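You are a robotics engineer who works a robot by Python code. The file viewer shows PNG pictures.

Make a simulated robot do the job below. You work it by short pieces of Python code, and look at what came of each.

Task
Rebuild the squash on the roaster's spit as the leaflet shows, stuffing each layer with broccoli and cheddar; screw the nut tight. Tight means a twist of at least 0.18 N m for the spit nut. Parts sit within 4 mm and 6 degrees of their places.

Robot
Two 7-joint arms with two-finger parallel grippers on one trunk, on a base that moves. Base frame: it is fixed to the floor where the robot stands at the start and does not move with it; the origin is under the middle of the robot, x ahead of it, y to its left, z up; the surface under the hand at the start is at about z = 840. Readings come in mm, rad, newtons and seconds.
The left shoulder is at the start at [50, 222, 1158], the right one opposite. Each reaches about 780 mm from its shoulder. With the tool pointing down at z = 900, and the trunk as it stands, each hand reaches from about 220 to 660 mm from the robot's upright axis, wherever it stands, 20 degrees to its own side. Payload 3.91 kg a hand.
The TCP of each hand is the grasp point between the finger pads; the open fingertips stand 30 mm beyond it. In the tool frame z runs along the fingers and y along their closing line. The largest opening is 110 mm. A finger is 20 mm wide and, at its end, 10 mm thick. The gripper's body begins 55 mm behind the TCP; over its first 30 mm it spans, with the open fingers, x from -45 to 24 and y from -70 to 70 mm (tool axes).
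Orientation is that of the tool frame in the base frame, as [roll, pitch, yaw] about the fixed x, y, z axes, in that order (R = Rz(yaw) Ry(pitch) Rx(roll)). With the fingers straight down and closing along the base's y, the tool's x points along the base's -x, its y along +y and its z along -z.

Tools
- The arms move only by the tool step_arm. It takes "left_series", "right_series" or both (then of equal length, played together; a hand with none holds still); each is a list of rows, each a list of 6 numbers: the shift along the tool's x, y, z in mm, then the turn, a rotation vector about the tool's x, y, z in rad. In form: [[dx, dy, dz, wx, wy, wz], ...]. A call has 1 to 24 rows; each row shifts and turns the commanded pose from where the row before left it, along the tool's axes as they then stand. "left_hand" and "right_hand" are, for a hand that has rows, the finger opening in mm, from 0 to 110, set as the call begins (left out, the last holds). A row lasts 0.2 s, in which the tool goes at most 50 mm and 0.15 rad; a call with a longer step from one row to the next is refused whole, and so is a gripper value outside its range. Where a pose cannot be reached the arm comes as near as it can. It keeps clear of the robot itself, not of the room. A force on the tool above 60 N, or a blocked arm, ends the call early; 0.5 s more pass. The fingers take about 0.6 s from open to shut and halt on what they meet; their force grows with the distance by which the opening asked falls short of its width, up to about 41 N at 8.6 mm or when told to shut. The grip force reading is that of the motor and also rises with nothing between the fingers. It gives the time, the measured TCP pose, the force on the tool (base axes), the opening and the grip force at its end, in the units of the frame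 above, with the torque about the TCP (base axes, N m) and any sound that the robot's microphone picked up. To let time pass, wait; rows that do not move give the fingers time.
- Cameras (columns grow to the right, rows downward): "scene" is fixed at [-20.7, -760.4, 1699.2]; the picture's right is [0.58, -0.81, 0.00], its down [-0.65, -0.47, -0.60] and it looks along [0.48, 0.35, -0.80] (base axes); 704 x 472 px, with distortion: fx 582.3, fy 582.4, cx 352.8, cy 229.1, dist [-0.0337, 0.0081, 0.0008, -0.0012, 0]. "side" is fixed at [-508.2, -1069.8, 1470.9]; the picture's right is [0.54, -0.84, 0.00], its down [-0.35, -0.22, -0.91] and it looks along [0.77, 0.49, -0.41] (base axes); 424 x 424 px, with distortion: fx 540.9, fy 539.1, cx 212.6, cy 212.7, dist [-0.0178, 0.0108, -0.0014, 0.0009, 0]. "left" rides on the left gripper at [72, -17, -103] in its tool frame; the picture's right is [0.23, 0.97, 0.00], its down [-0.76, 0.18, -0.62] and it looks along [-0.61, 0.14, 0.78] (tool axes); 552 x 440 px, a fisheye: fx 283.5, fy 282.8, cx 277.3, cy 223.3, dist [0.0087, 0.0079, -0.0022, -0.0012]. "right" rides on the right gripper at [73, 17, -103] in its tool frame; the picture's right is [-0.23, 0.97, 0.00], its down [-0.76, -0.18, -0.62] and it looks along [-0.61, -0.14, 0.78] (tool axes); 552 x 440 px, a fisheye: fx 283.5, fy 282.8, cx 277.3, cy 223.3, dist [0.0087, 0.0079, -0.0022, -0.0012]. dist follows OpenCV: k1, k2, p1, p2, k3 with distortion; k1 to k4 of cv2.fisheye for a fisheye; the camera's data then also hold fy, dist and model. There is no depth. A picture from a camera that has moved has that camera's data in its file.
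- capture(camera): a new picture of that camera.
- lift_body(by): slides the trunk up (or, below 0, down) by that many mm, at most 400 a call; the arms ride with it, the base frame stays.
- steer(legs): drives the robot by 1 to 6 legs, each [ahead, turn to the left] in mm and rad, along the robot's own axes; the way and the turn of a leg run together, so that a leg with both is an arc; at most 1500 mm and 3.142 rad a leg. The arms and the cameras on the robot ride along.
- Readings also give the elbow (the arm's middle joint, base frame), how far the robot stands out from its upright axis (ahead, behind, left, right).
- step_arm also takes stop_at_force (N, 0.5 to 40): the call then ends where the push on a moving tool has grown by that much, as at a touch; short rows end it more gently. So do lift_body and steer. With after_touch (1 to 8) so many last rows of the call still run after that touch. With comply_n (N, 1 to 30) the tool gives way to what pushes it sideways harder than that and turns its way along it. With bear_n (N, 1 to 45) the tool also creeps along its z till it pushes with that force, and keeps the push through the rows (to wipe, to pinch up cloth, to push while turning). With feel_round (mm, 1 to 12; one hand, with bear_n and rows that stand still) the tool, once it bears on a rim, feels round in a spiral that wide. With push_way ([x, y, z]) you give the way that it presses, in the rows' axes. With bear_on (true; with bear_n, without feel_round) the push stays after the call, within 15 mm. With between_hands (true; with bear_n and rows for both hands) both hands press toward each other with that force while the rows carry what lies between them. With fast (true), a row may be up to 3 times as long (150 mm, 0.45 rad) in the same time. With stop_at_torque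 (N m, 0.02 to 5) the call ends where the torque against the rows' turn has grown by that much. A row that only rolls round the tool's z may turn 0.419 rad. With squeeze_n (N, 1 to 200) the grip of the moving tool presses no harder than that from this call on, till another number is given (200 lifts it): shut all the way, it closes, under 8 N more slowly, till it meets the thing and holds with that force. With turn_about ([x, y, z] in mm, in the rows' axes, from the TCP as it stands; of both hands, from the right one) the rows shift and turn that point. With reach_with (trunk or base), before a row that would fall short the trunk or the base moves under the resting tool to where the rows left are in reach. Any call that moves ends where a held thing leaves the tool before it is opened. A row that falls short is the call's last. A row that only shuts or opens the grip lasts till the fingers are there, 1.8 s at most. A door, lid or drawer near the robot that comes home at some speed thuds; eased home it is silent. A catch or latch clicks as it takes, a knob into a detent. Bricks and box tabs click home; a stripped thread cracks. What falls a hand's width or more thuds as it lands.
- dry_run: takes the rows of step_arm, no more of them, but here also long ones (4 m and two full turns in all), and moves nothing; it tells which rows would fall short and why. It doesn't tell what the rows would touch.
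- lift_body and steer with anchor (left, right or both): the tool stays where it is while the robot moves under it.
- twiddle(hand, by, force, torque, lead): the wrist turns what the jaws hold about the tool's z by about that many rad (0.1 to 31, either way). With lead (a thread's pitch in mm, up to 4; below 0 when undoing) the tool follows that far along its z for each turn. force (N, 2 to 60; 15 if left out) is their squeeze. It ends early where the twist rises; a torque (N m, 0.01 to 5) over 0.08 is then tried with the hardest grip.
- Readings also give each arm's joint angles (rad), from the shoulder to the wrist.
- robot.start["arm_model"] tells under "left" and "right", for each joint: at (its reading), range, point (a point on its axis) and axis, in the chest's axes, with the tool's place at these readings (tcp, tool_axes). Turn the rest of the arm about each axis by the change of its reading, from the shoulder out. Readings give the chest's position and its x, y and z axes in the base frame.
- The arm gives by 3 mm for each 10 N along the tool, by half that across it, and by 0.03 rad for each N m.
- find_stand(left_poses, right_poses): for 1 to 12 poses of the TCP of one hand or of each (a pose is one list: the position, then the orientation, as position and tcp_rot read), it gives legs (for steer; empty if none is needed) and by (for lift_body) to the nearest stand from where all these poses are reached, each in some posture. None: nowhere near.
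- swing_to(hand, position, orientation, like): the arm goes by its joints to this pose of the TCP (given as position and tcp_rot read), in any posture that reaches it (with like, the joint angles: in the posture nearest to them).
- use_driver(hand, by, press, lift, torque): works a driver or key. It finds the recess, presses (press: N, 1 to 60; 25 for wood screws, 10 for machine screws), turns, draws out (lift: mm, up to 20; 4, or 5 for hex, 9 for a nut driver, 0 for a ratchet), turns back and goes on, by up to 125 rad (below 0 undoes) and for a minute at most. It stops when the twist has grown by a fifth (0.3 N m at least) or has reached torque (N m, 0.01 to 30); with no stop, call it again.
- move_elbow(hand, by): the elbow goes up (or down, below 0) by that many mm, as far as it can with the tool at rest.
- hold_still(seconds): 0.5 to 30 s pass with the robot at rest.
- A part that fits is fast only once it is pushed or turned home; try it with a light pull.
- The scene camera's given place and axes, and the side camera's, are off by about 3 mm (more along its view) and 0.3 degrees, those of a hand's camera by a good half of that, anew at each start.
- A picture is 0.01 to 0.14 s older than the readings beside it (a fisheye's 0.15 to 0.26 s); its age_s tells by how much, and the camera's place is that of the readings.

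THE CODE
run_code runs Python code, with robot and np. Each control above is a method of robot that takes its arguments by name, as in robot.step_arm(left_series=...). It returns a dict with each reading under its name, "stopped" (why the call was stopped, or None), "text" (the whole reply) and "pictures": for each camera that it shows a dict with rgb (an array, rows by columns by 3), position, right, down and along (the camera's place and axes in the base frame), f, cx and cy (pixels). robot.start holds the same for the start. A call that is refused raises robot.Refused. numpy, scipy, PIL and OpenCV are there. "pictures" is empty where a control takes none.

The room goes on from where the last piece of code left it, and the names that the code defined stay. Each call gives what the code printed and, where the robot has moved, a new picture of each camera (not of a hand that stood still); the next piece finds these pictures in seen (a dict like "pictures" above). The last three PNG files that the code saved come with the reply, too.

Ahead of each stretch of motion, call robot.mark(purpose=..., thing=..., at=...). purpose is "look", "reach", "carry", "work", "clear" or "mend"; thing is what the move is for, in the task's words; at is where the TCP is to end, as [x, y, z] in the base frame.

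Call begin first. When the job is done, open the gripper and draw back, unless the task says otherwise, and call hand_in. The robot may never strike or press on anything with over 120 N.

Request:
begin()

```text
The code runs in /workdir/runs/start0.
t: 0.0
left_position: [403.8, 0.5, 1114.1]
left_tcp_rot: [3.14, 0.001, 3.141]
left_wrist_force: [0.2, 0.3, 0.3]
left_wrist_torque: [0.0, -0.02, -0.02]
left_opening: 110.1
left_gripper_force: 0.1
left_joint angles: [1.77, 0.222, -1.33, 1.571, 1.773, -1.85, 1.403]
left_elbow: [338.3, 269.4, 1220.4]
right_position: [307.3, -350.0, 1102.4]
right_tcp_rot: [3.141, 0.0, 3.141]
right_wrist_force: [-0.2, 0.5, 0.4]
right_wrist_torque: [0.02, 0.02, 0.03]
right_opening: 109.8
right_gripper_force: 0.1
right_joint angles: [-0.141, 1.778, 0.531, 2.138, -1.183, 1.773, -2.463]
right_elbow: [76.6, -511.7, 1224.7]
trunk travel left (down, up): [-400.0, 82.0]
robot x, y, heading: [-2.1, 0.1, -0.002]
stands out: [449.0, 293.0, 330.0, 580.0]
chest position: [-0.4, 0.4, 1157.8]
chest axes: [[1.0, 0.0, 0.0], [0.0, 1.0, 0.0], [0.0, 0.0, 1.0]]
at 0 s; pictures: scene, right, left, side
```

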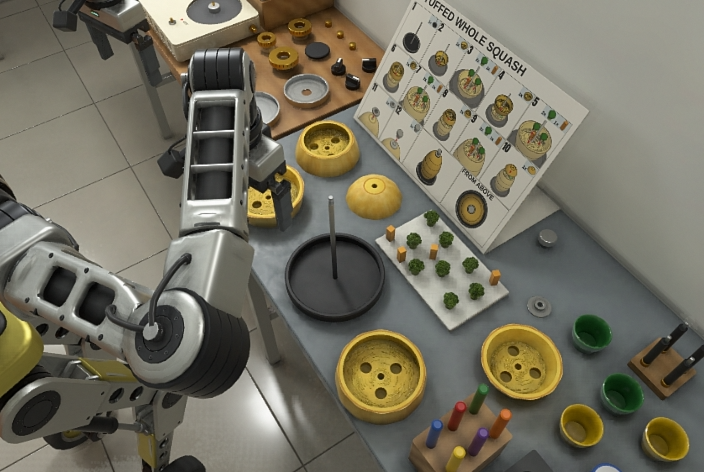

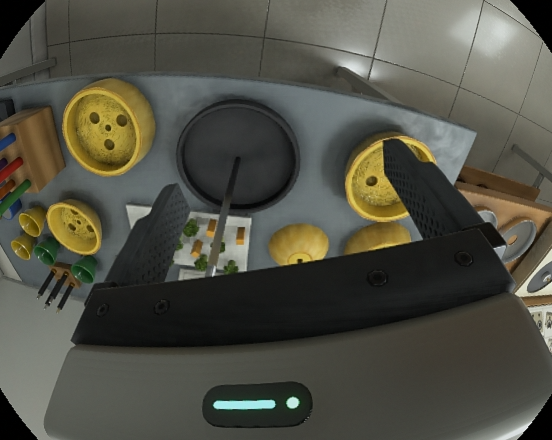

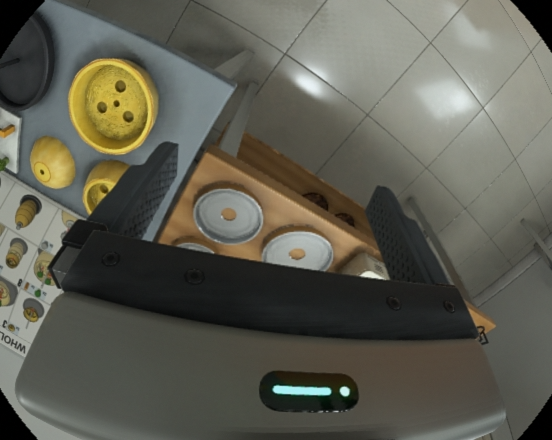

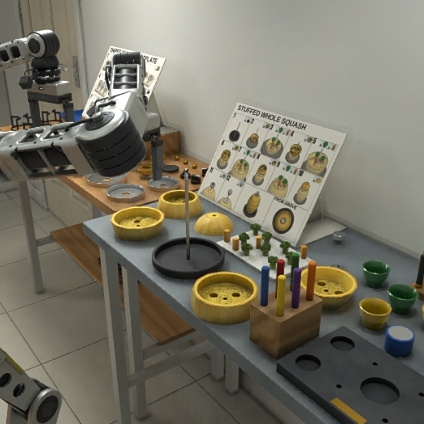

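```python
import numpy as np, cv2, os
from PIL import Image
print(os.getcwd())
print(robot.start.keys())
for k,v in robot.start['pictures'].items():
    print(k,{a:(b if a!='rgb' else b.shape) for a,b in v.items()})
print(robot.start['arm_model'])
P=robot.start['pictures']
def crop(img,x0,y0,x1,y1,s,name):
    im=Image.fromarray(img).crop((x0,y0,x1,y1)).resize((int((x1-x0)*s),int((y1-y0)*s)),Image.LANCZOS)
    im.save(name)
crop(P['scene']['rgb'],345,0,600,260,4.5,'a.png')
crop(P['scene']['rgb'],230,100,600,440,3.5,'b.png')
crop(P['side']['rgb'],180,90,360,260,6,'c.png')
```

```text
/workdir/runs/start0
dict_keys(['stopped', 'text', 't', 'left_position', 'left_tcp_rot', 'left_wrist_force', 'left_wrist_torque', 'left_opening', 'left_gripper_force', 'left_joint angles', 'left_elbow', 'right_position', 'right_tcp_rot', 'right_wrist_force', 'right_wrist_torque', 'right_opening', 'right_gripper_force', 'right_joint angles', 'right_elbow', 'trunk travel left (down, up)', 'robot x, y, heading', 'stands out', 'chest position', 'chest axes', 'pictures', 'arm_model'])
scene {'position': array([ -20.7, -760.4, 1699.2]), 'right': array([ 0.5822, -0.8131,  0.    ]), 'down': array([-0.6528, -0.4674, -0.5961]), 'along': array([ 0.4847,  0.3471, -0.8029]), 'f': 582.3, 'cx': 352.8, 'cy': 229.1, 'fy': 582.4, 'dist': array([-0.0337,  0.0081,  0.0008, -0.0012,  0.    ]), 'model': 'radial', 'age_s': 0.084, 'rgb': (472, 704, 3)}
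right {'position': array([ 234.8, -333.8, 1205.3]), 'right': array([2.277e-01, 9.737e-01, 4.000e-04]), 'down': array([ 0.7621, -0.1785,  0.6224]), 'along': array([ 0.6062, -0.1414, -0.7826]), 'f': 283.5, 'cx': 277.3, 'cy': 223.3, 'fy': 282.8, 'dist': array([ 0.0087,  0.0079, -0.0022, -0.0012]), 'model': 'fisheye', 'age_s': 0.243, 'rgb': (440, 552, 3)}
left {'position': array([ 330.3,  -16.9, 1216. ]), 'right': array([-0.2277,  0.9737, -0.0011]), 'down': array([0.7614, 0.1787, 0.6232]), 'along': array([ 0.6071,  0.1411, -0.782 ]), 'f': 283.5, 'cx': 277.3, 'cy': 223.3, 'fy': 282.8, 'dist': array([ 0.0087,  0.0079, -0.0022, -0.0012]), 'model': 'fisheye', 'age_s': 0.205, 'rgb': (440, 552, 3)}
side {'position': array([ -508.2, -1069.8,  1470.9]), 'right': array([ 0.5407, -0.8412,  0.    ]), 'down': array([-0.3482, -0.2238, -0.9103]), 'along': array([ 0.7658,  0.4922, -0.4139]), 'f': 540.9, 'cx': 212.6, 'cy': 212.7, 'fy': 539.1, 'dist': array([-0.0178,  0.0108, -0.0014,  0.0009,  0.    ]), 'model': 'radial', 'age_s': 0.117, 'rgb': (424, 424, 3)}
{'left': {'at': [1.76959, 0.22096, -1.33012, 1.5708, 1.77273, -1.85022, 1.40237], 'range': [[-1.15192, 2.96706], [-0.40143, 2.56563], [-2.56563, 2.56563], [0.03491, 2.51327], [-2.86234, 2.86234], [-2.00713, 2.00713], [-3.00197, 3.00197]], 'point': [[50.0, 157.8, 0.0], [50.0, 222.2, 0.0], [135.4, 241.8, 17.2], [337.9, 268.5, 62.8], [371.9, 185.5, 92.1], [403.5, 0.0, 146.1], [403.5, 0.0, 91.1]], 'axis': [[0.0, -1.0, 0.0], [-0.1974, 0.0, 0.9803], [-0.9565, -0.2191, -0.1926], [0.2429, -0.2326, -0.9417], [-0.1616, 0.9476, -0.2757], [-0.9858, -0.1681, 0.0001], [0.0001, -0.0001, 1.0]], 'slides': [False, False, False, False, False, False, False], 'tcp': [403.5, 0.0, -43.9], 'tool_axes': [[-1.0, -0.0005, 0.0001], [-0.0005, 1.0, 0.0001], [-0.0001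, 0.0001, -1.0]]}, 'right': {'at': [-0.14102, 1.77779, 0.53041, 2.13873, -1.18333, 1.77378, -2.46283], 'range': [[-1.15192, 2.96706], [-0.40143, 2.56563], [-2.56563, 2.56563], [0.03491, 2.51327], [-2.86234, 2.86234], [-2.00713, 2.00713], [-3.00197, 3.00197]], 'point': [[50.0, -157.8, 0.0], [50.0, -222.2, 0.0], [52.6, -309.6, 18.2], [77.1, -511.4, 67.9], [157.8, -470.2, 93.9], [307.3, -350.0, 133.4], [307.3, -350.0, 78.4]], 'axis': [[0.0, -1.0, 0.0], [-0.9901, 0.0, 0.1405], [0.0289, -0.9787, 0.2034], [-0.3823, 0.1772, 0.9069], [0.7631, 0.614, 0.2017], [-0.6269, 0.7791, 0.0], [0.0, 0.0001, -1.0]], 'slides': [False, False, False, False, False, False, False], 'tcp': [307.3, -349.9, -56.6], 'tool_axes': [[-1.0, 0.0012, 0.0], [0.0012, 1.0, 0.0001], [0.0, 0.0001, -1.0]]}}
at 0 s; pictures: a.png, b.png, c.png
```

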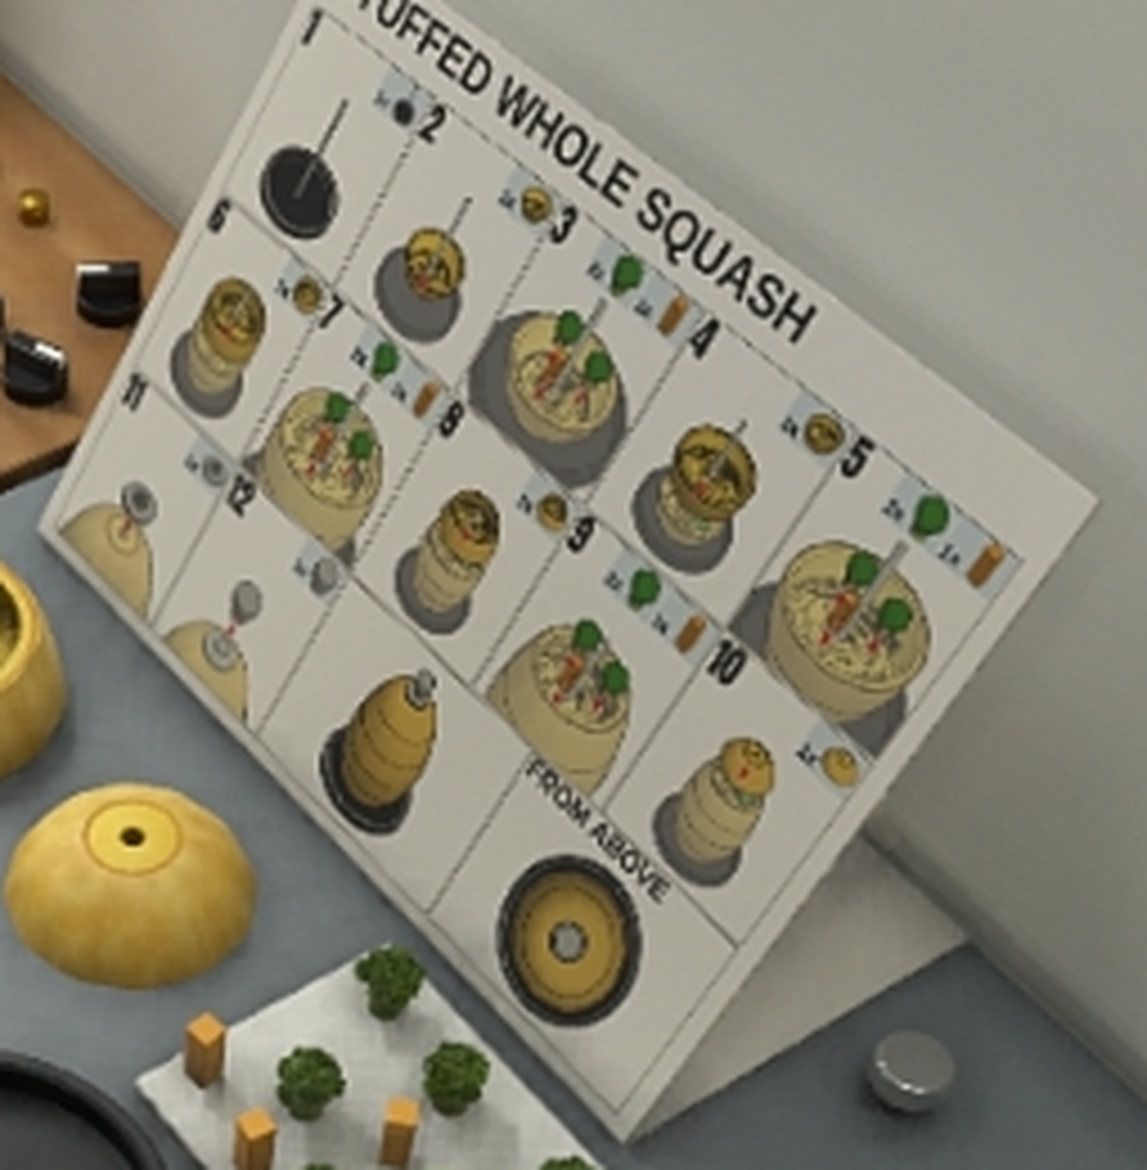

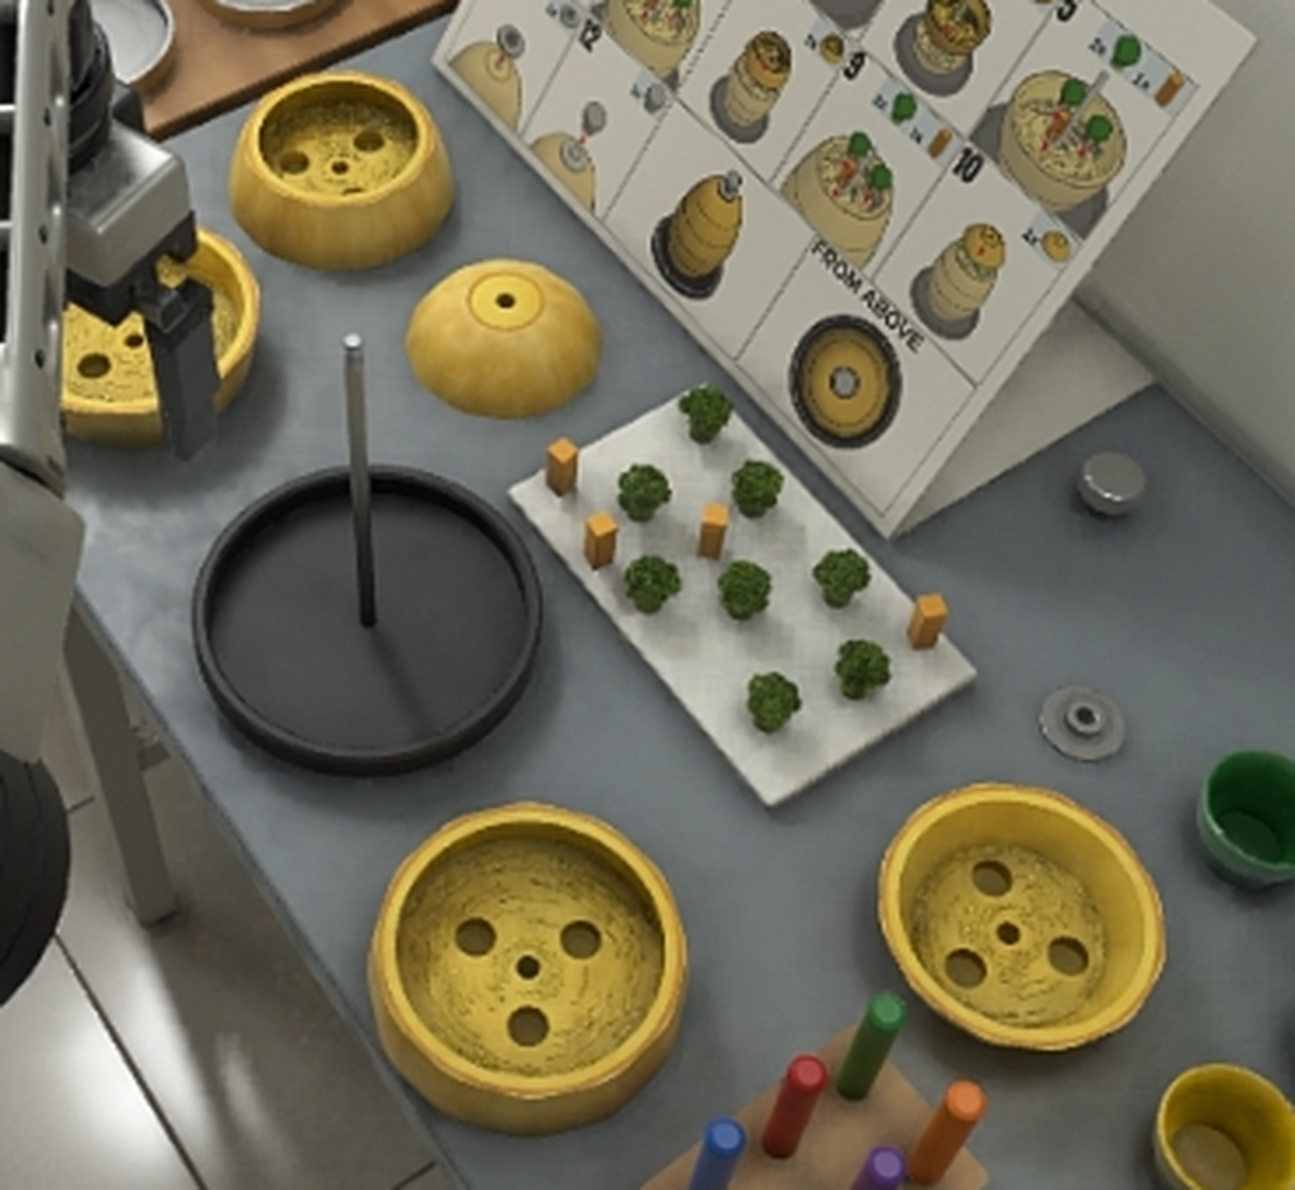

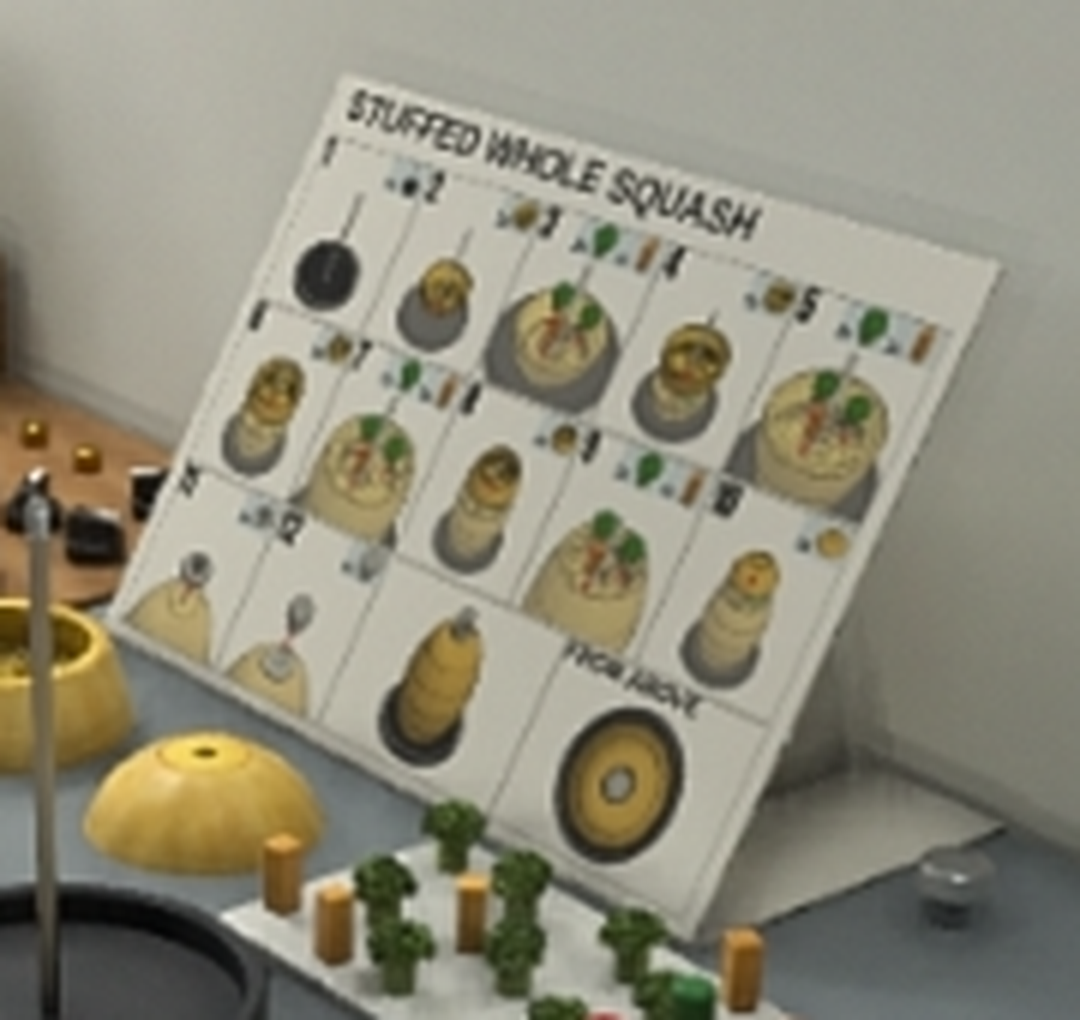

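```python
from scipy.spatial.transform import Rotation as Rot
from scipy.optimize import least_squares
def proj(c,X):
    X=np.atleast_2d(np.array(X,float)); d=X-c['position']
    x=d@c['right'];y=d@c['down'];z=d@c['along']
    k=c['dist']
    if c['model']=='fisheye':
        r=np.hypot(x,y);th=np.arctan2(r,z)
        td=th*(1+k[0]*th**2+k[1]*th**4+k[2]*th**6+k[3]*th**8)
        s=td/np.maximum(r,1e-9)
        u=x*s;v=y*s
    else:
        a=x/z;b=y/z;r2=a*a+b*b
        f=1+k[0]*r2+k[1]*r2**2+k[4]*r2**3
        u=a*f+2*k[2]*a*b+k[3]*(r2+2*a*a);v=b*f+k[2]*(r2+2*b*b)+2*k[3]*a*b
    return np.stack([u*c['f']+c['cx'],v*c['fy']+c['cy']],1)
def ray(c,uv):
    uv=np.atleast_2d(np.array(uv,float))
    K=np.array([[c['f'],0,c['cx']],[0,c['fy'],c['cy']],[0,0,1]])
    if c['model']=='fisheye':
        u=(uv[:,0]-c['cx'])/c['f'];v=(uv[:,1]-c['cy'])/c['fy'];td=np.hypot(u,v);th=td.copy();k=c['dist']
        for i in range(20):
            th=td/(1+k[0]*th**2+k[1]*th**4+k[2]*th**6+k[3]*th**8)
        s=np.sin(th)/np.maximum(td,1e-9)
        l=np.stack([u*s,v*s,np.cos(th)],1)
    else:
        p=cv2.undistortPoints(uv.reshape(-1,1,2),K,np.array(c['dist'])).reshape(-1,2)
        l=np.c_[p,np.ones(len(p))]
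    d=l@np.array([c['right'],c['down'],c['along']])
    return d/np.linalg.norm(d,axis=1,keepdims=True)
def atz(c,uv,z):
    d=ray(c,uv);t=(z-c['position'][2])/d[:,2]
    return c['position']+d*t[:,None]
def tri(obs):
    A=np.zeros((3,3));b=np.zeros(3)
    for c,uv in obs:
        d=ray(c,uv)[0];M=np.eye(3)-np.outer(d,d);A+=M;b+=M@c['position']
    X=np.linalg.solve(A,b)
    return X,[np.round(proj(c,X)[0]-uv,1) for c,uv in obs]
def warp(c,O,U,V,w,h,res):
    # O origin, U,V unit vectors
    uu,vv=np.meshgrid(np.arange(int(w*res))/res,np.arange(int(h*res))/res)
    X=O+uu.reshape(-1,1)*U+vv.reshape(-1,1)*V
    p=proj(c,X).astype(np.float32)
    return cv2.remap(c['rgb'],p[:,0].reshape(uu.shape),p[:,1].reshape(uu.shape),cv2.INTER_CUBIC)
def zoom(c,x0,y0,x1,y1,s,name=None,pts=None,grid=10):
    img=c['rgb']
    M=np.array([[s,0,-x0*s],[0,s,-y0*s]],float)
    im=cv2.warpAffine(img,M,(int((x1-x0)*s),int((y1-y0)*s)),flags=cv2.INTER_CUBIC)
    if grid:
        for x in range(int(np.ceil(x0/grid))*grid,int(x1),grid):
            cv2.line(im,(int((x-x0)*s),0),(int((x-x0)*s),8),(255,255,0),1)
            cv2.putText(im,str(x),(int((x-x0)*s)-10,20),0,0.35,(255,255,0),1)
        for y in range(int(np.ceil(y0/grid))*grid,int(y1),grid):
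            cv2.line(im,(0,int((y-y0)*s)),(8,int((y-y0)*s)),(255,255,0),1)
            cv2.putText(im,str(y),(10,int((y-y0)*s)+4),0,0.35,(255,255,0),1)
    if pts is not None:
        for p in pts:
            cv2.circle(im,(int(round((p[0]-x0)*s)),int(round((p[1]-y0)*s))),1,(255,0,0),-1)
    if name: Image.fromarray(im).save(name)
    return im
S=P['scene'];D=P['side'];R0=P['right'];L0=P['left']
# leaflet corners
tr=tri([(S,(345+1100/4.5,500/4.5)),(D,(180+1003/6,90+262/6))]);print(tr)
br=tri([(S,(345+625/4.5,1143/4.5)),(D,(180+693/6,90+938/6))]);print(br)
bl=tri([(S,(345+38/4.5,530/4.5)),(D,(180+105/6,90+620/6))]);print(bl)
U=br[0]-bl[0];w=np.linalg.norm(U);U/=w;V=br[0]-tr[0];h=np.linalg.norm(V);V/=h
print(w,h,U,V)
O=bl[0]-V*h
Image.fromarray(warp(S,O,U,V,w,h,4)).save('a.png')
Image.fromarray(warp(L0,O,U,V,w,h,3)).save('b.png')
zoom(R0,40,60,460,300,3.4,'c.png')
```

```text
(array([ 719.1467075 , -664.35568471, 1109.90726243]), [array([-1.3,  0.1]), array([ 0.8, -0.2])])
(array([ 579.38605287, -612.24340363,  852.54083876]), [array([-1., -0.]), array([ 0.7, -0.1])])
(array([ 726.93898628, -224.48418915,  854.43035438]), [array([-0.9, -0.1]), array([0.6, 0. ])])
414.88871620975755 297.4663114623438 [-0.3556446  -0.93461017 -0.00455427] [-0.46983692  0.17518717 -0.8651952 ]
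at 0 s; pictures: a.png, b.png, c.png
```

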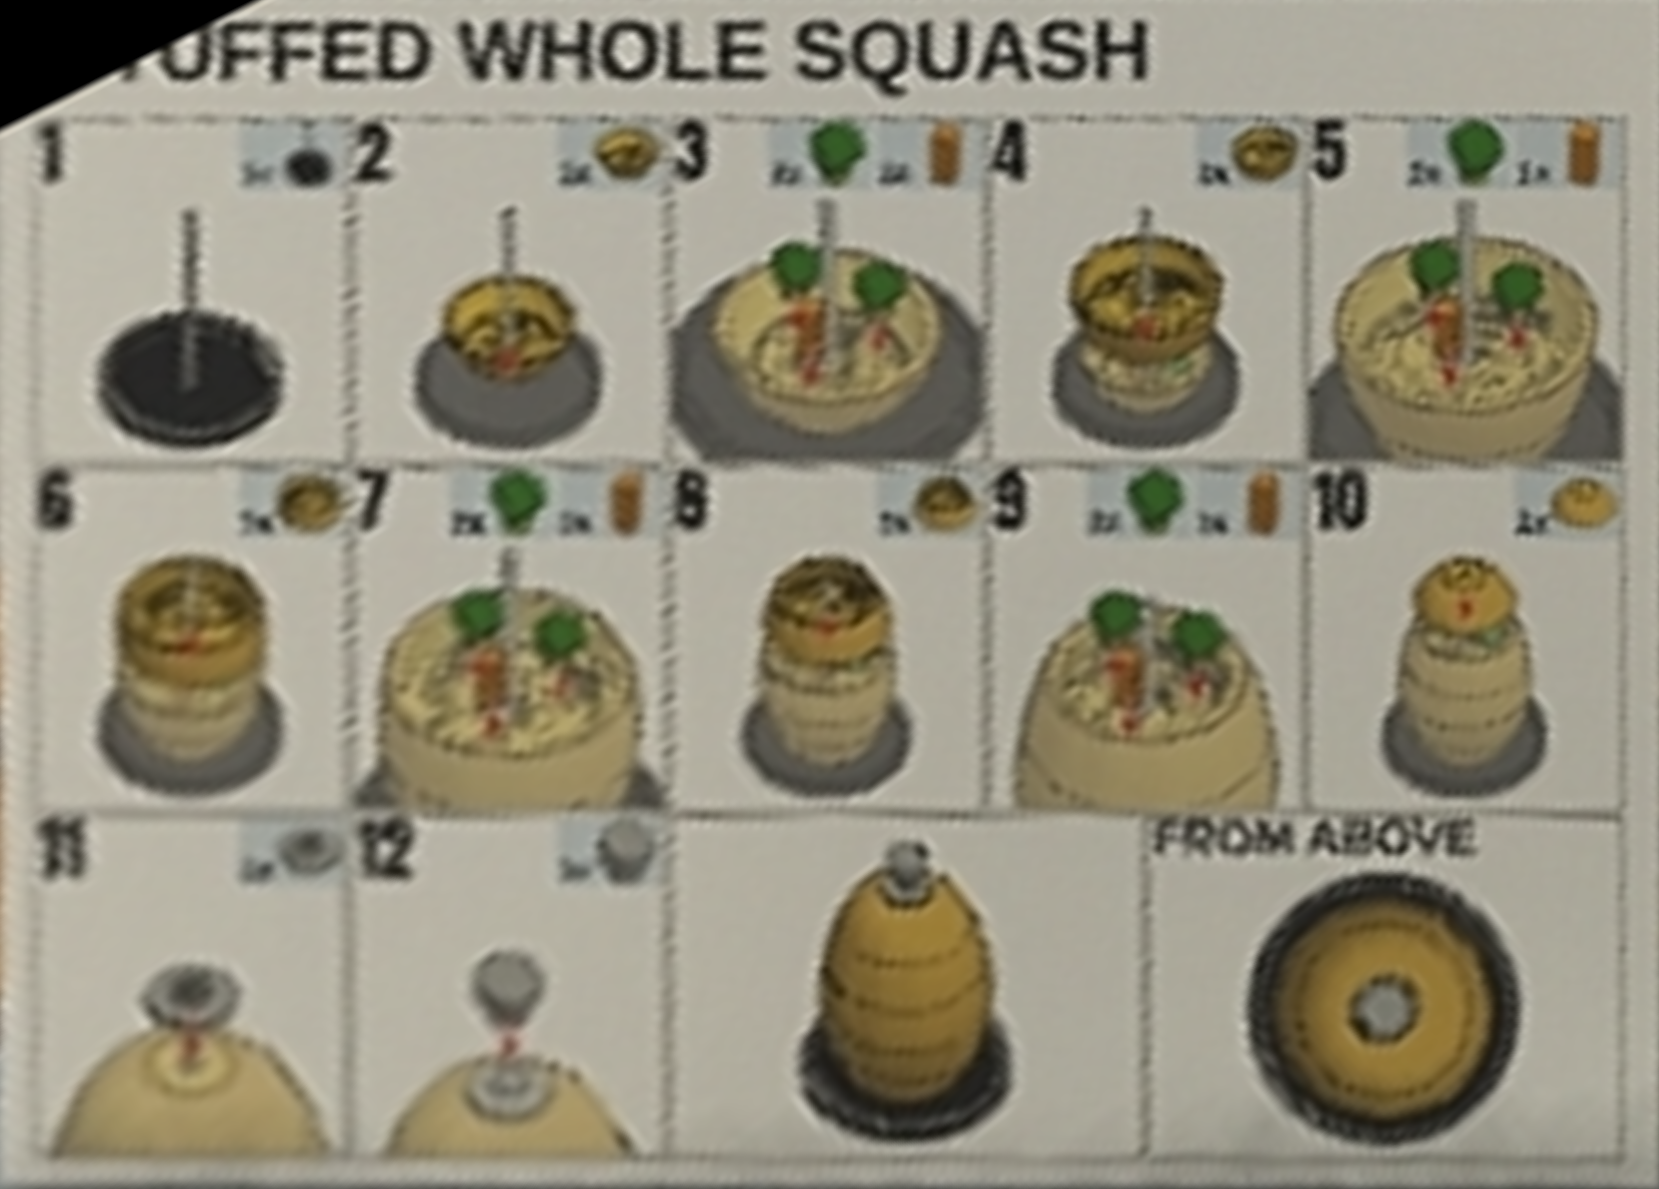

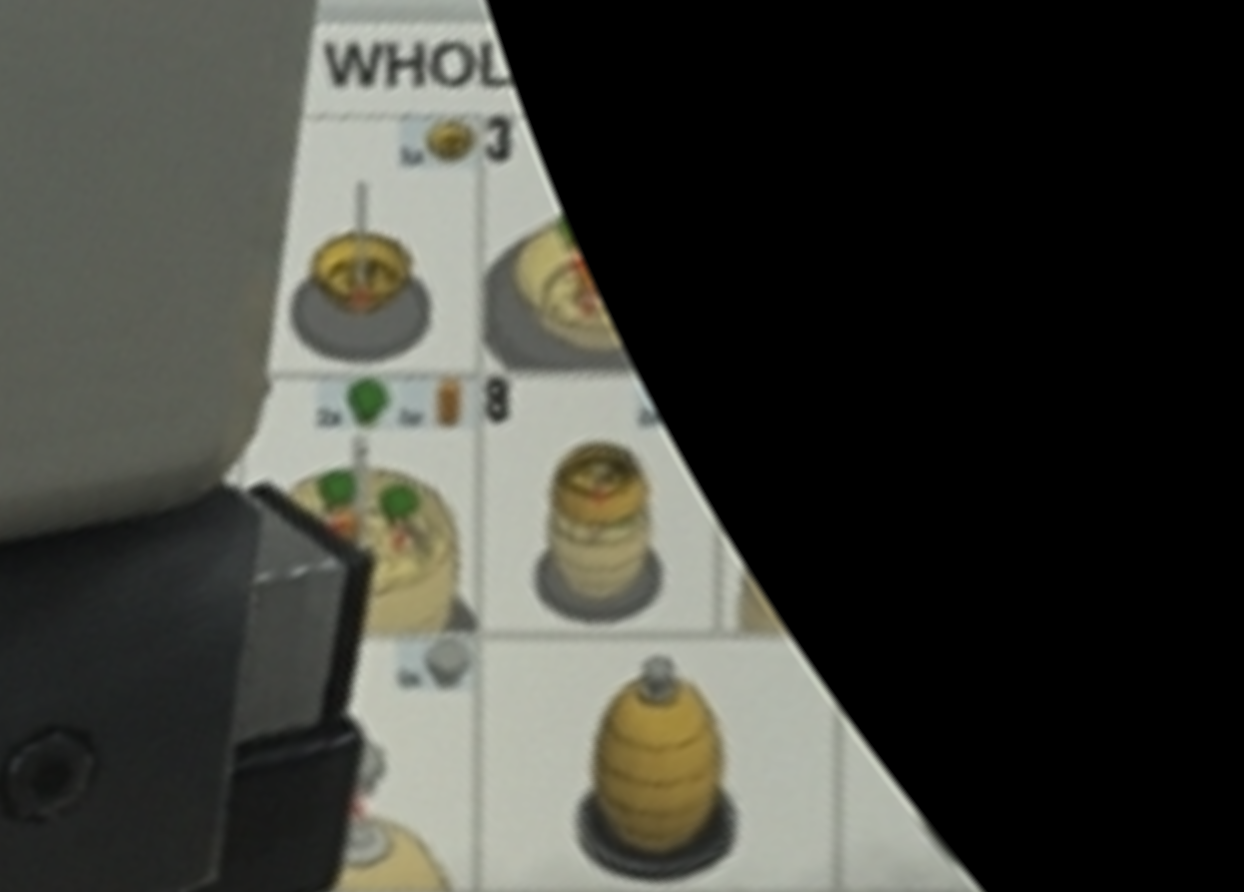

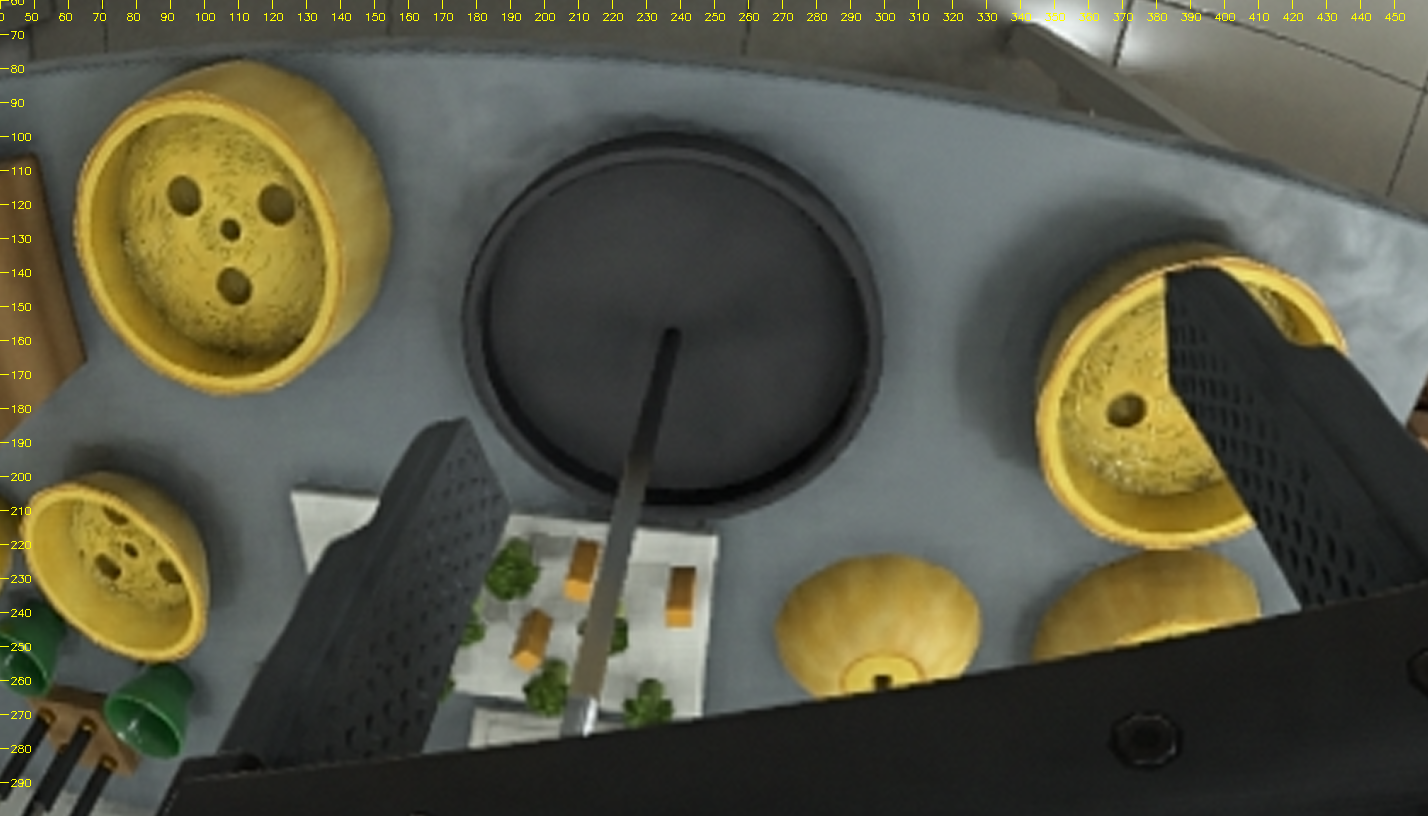

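```python
zoom(S,325,310,580,430,6,'a.png')
zoom(S,235,110,420,330,6,'b.png')
zoom(L0,0,40,180,230,7,'c.png')
```

```text
at 0 s; pictures: a.png, b.png, c.png
```

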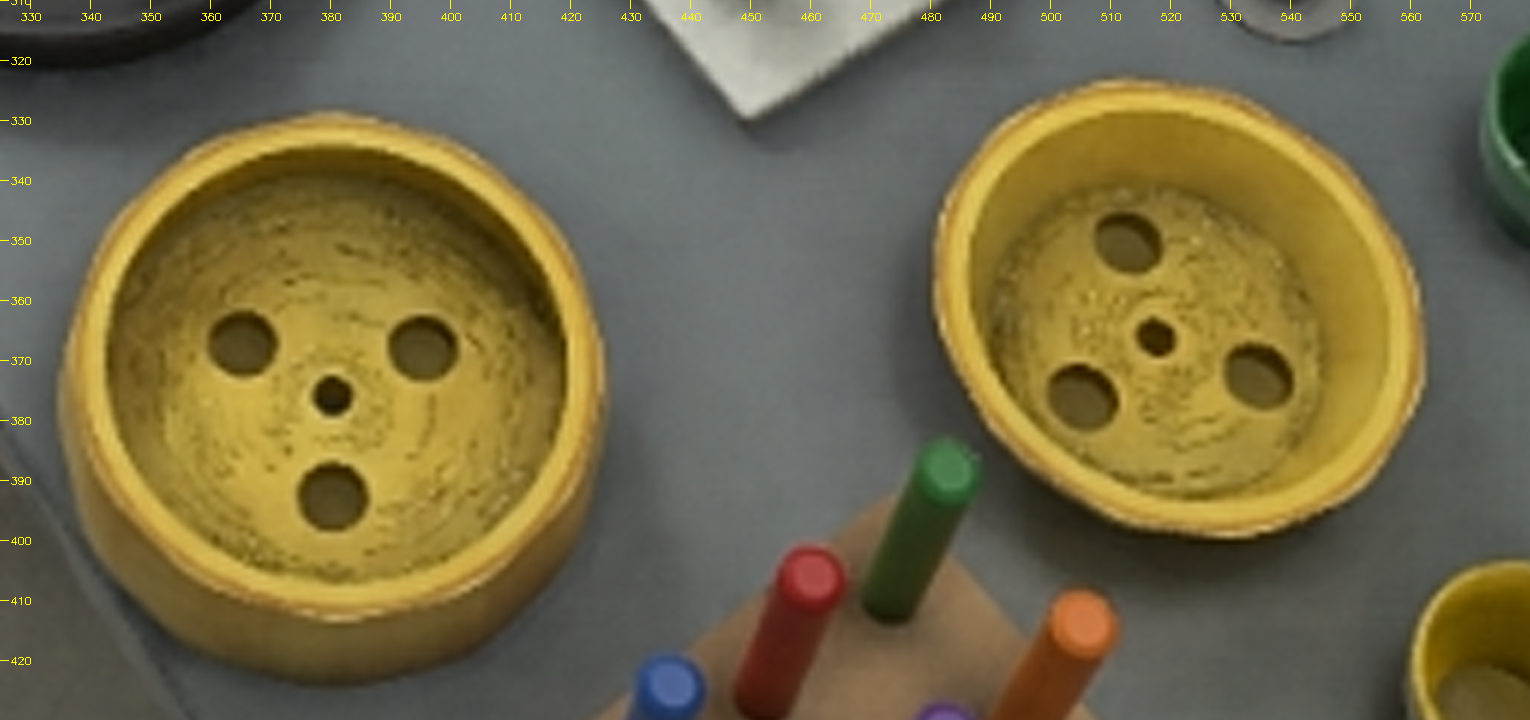

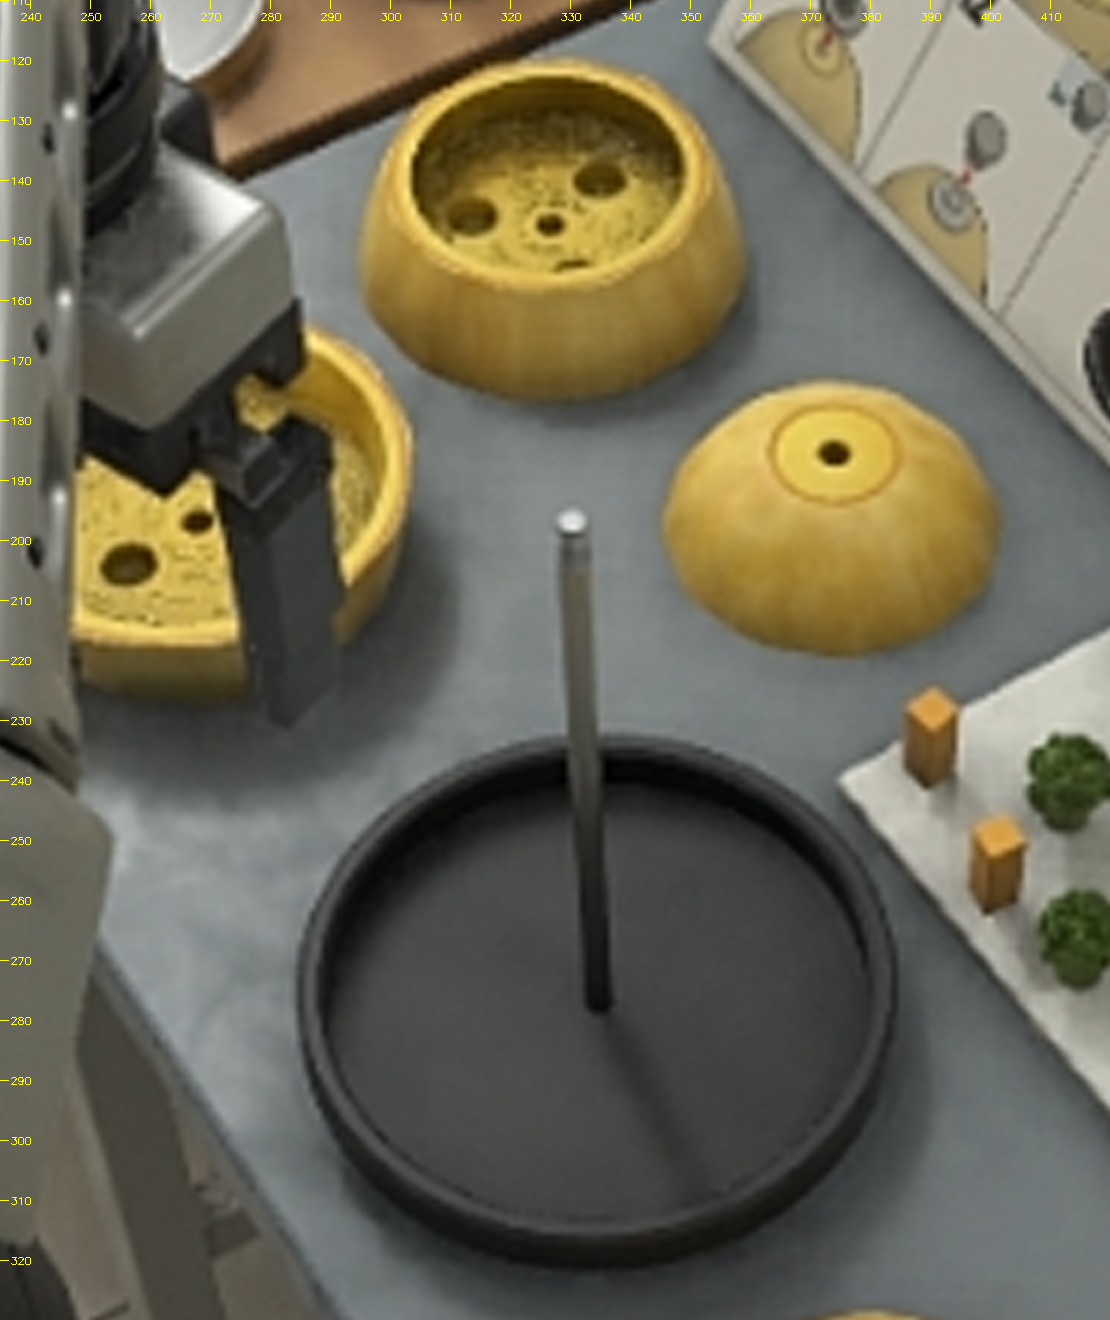

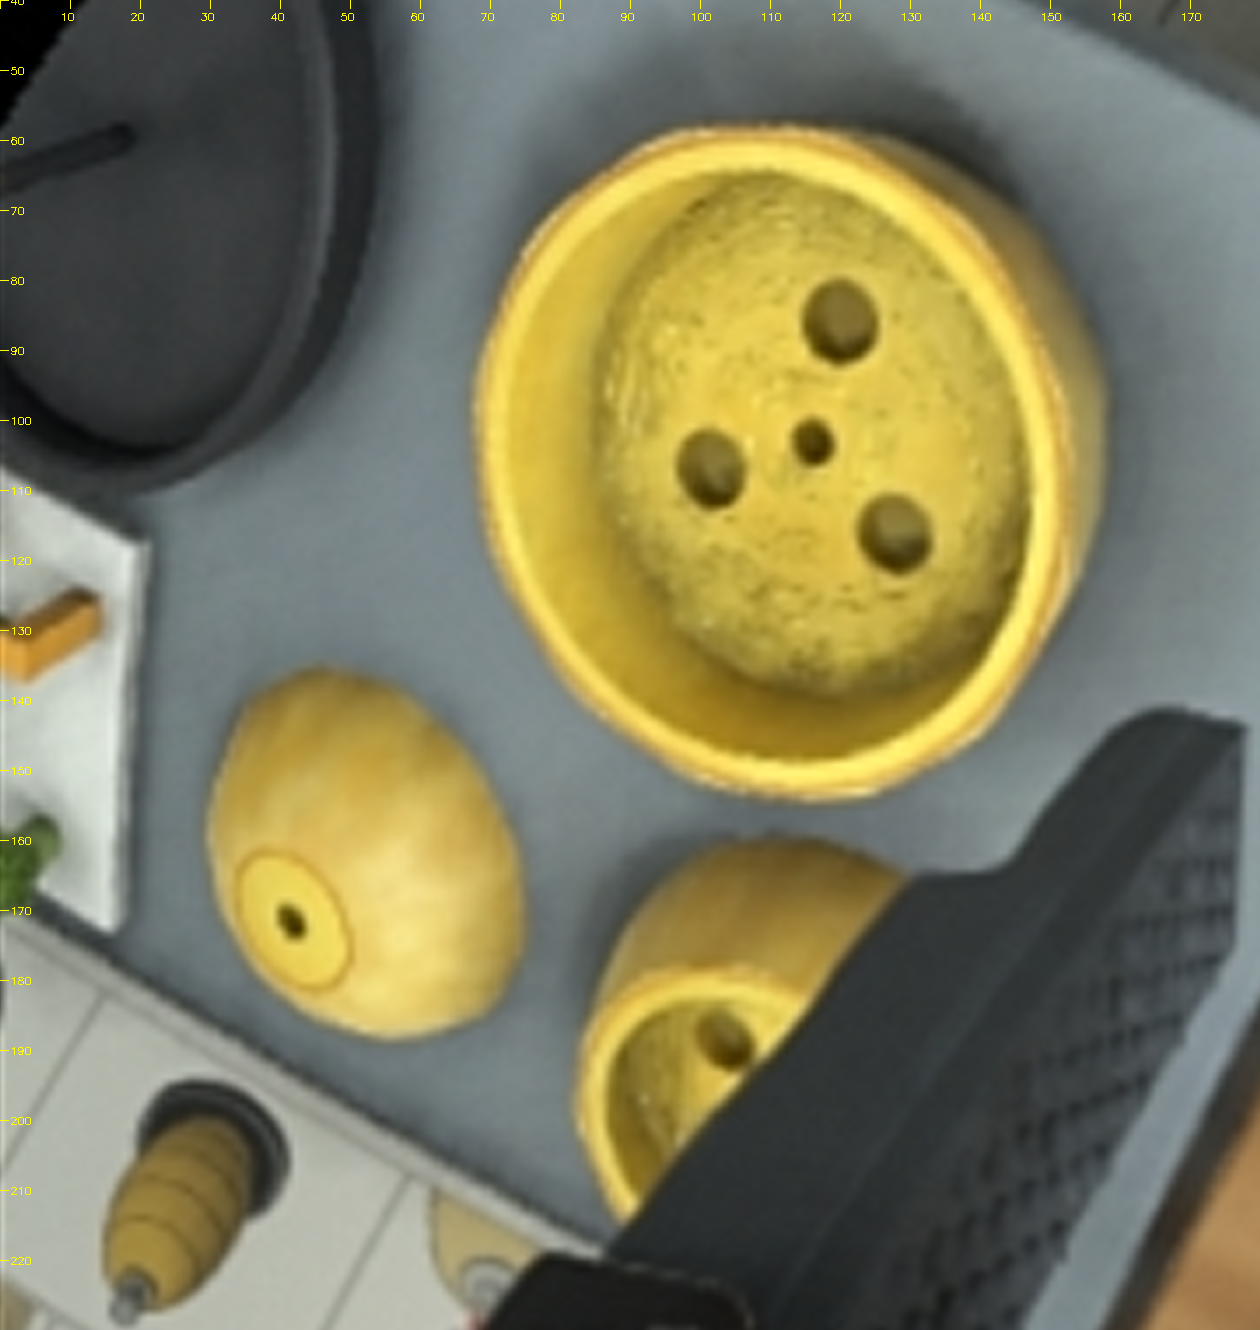

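```python
zoom(D,100,160,370,335,6,'a.png')
zoom(S,370,200,570,335,8,'b.png')
zoom(R0,30,70,170,260,7,'c.png')
```

```text
at 0 s; pictures: a.png, b.png, c.png
```

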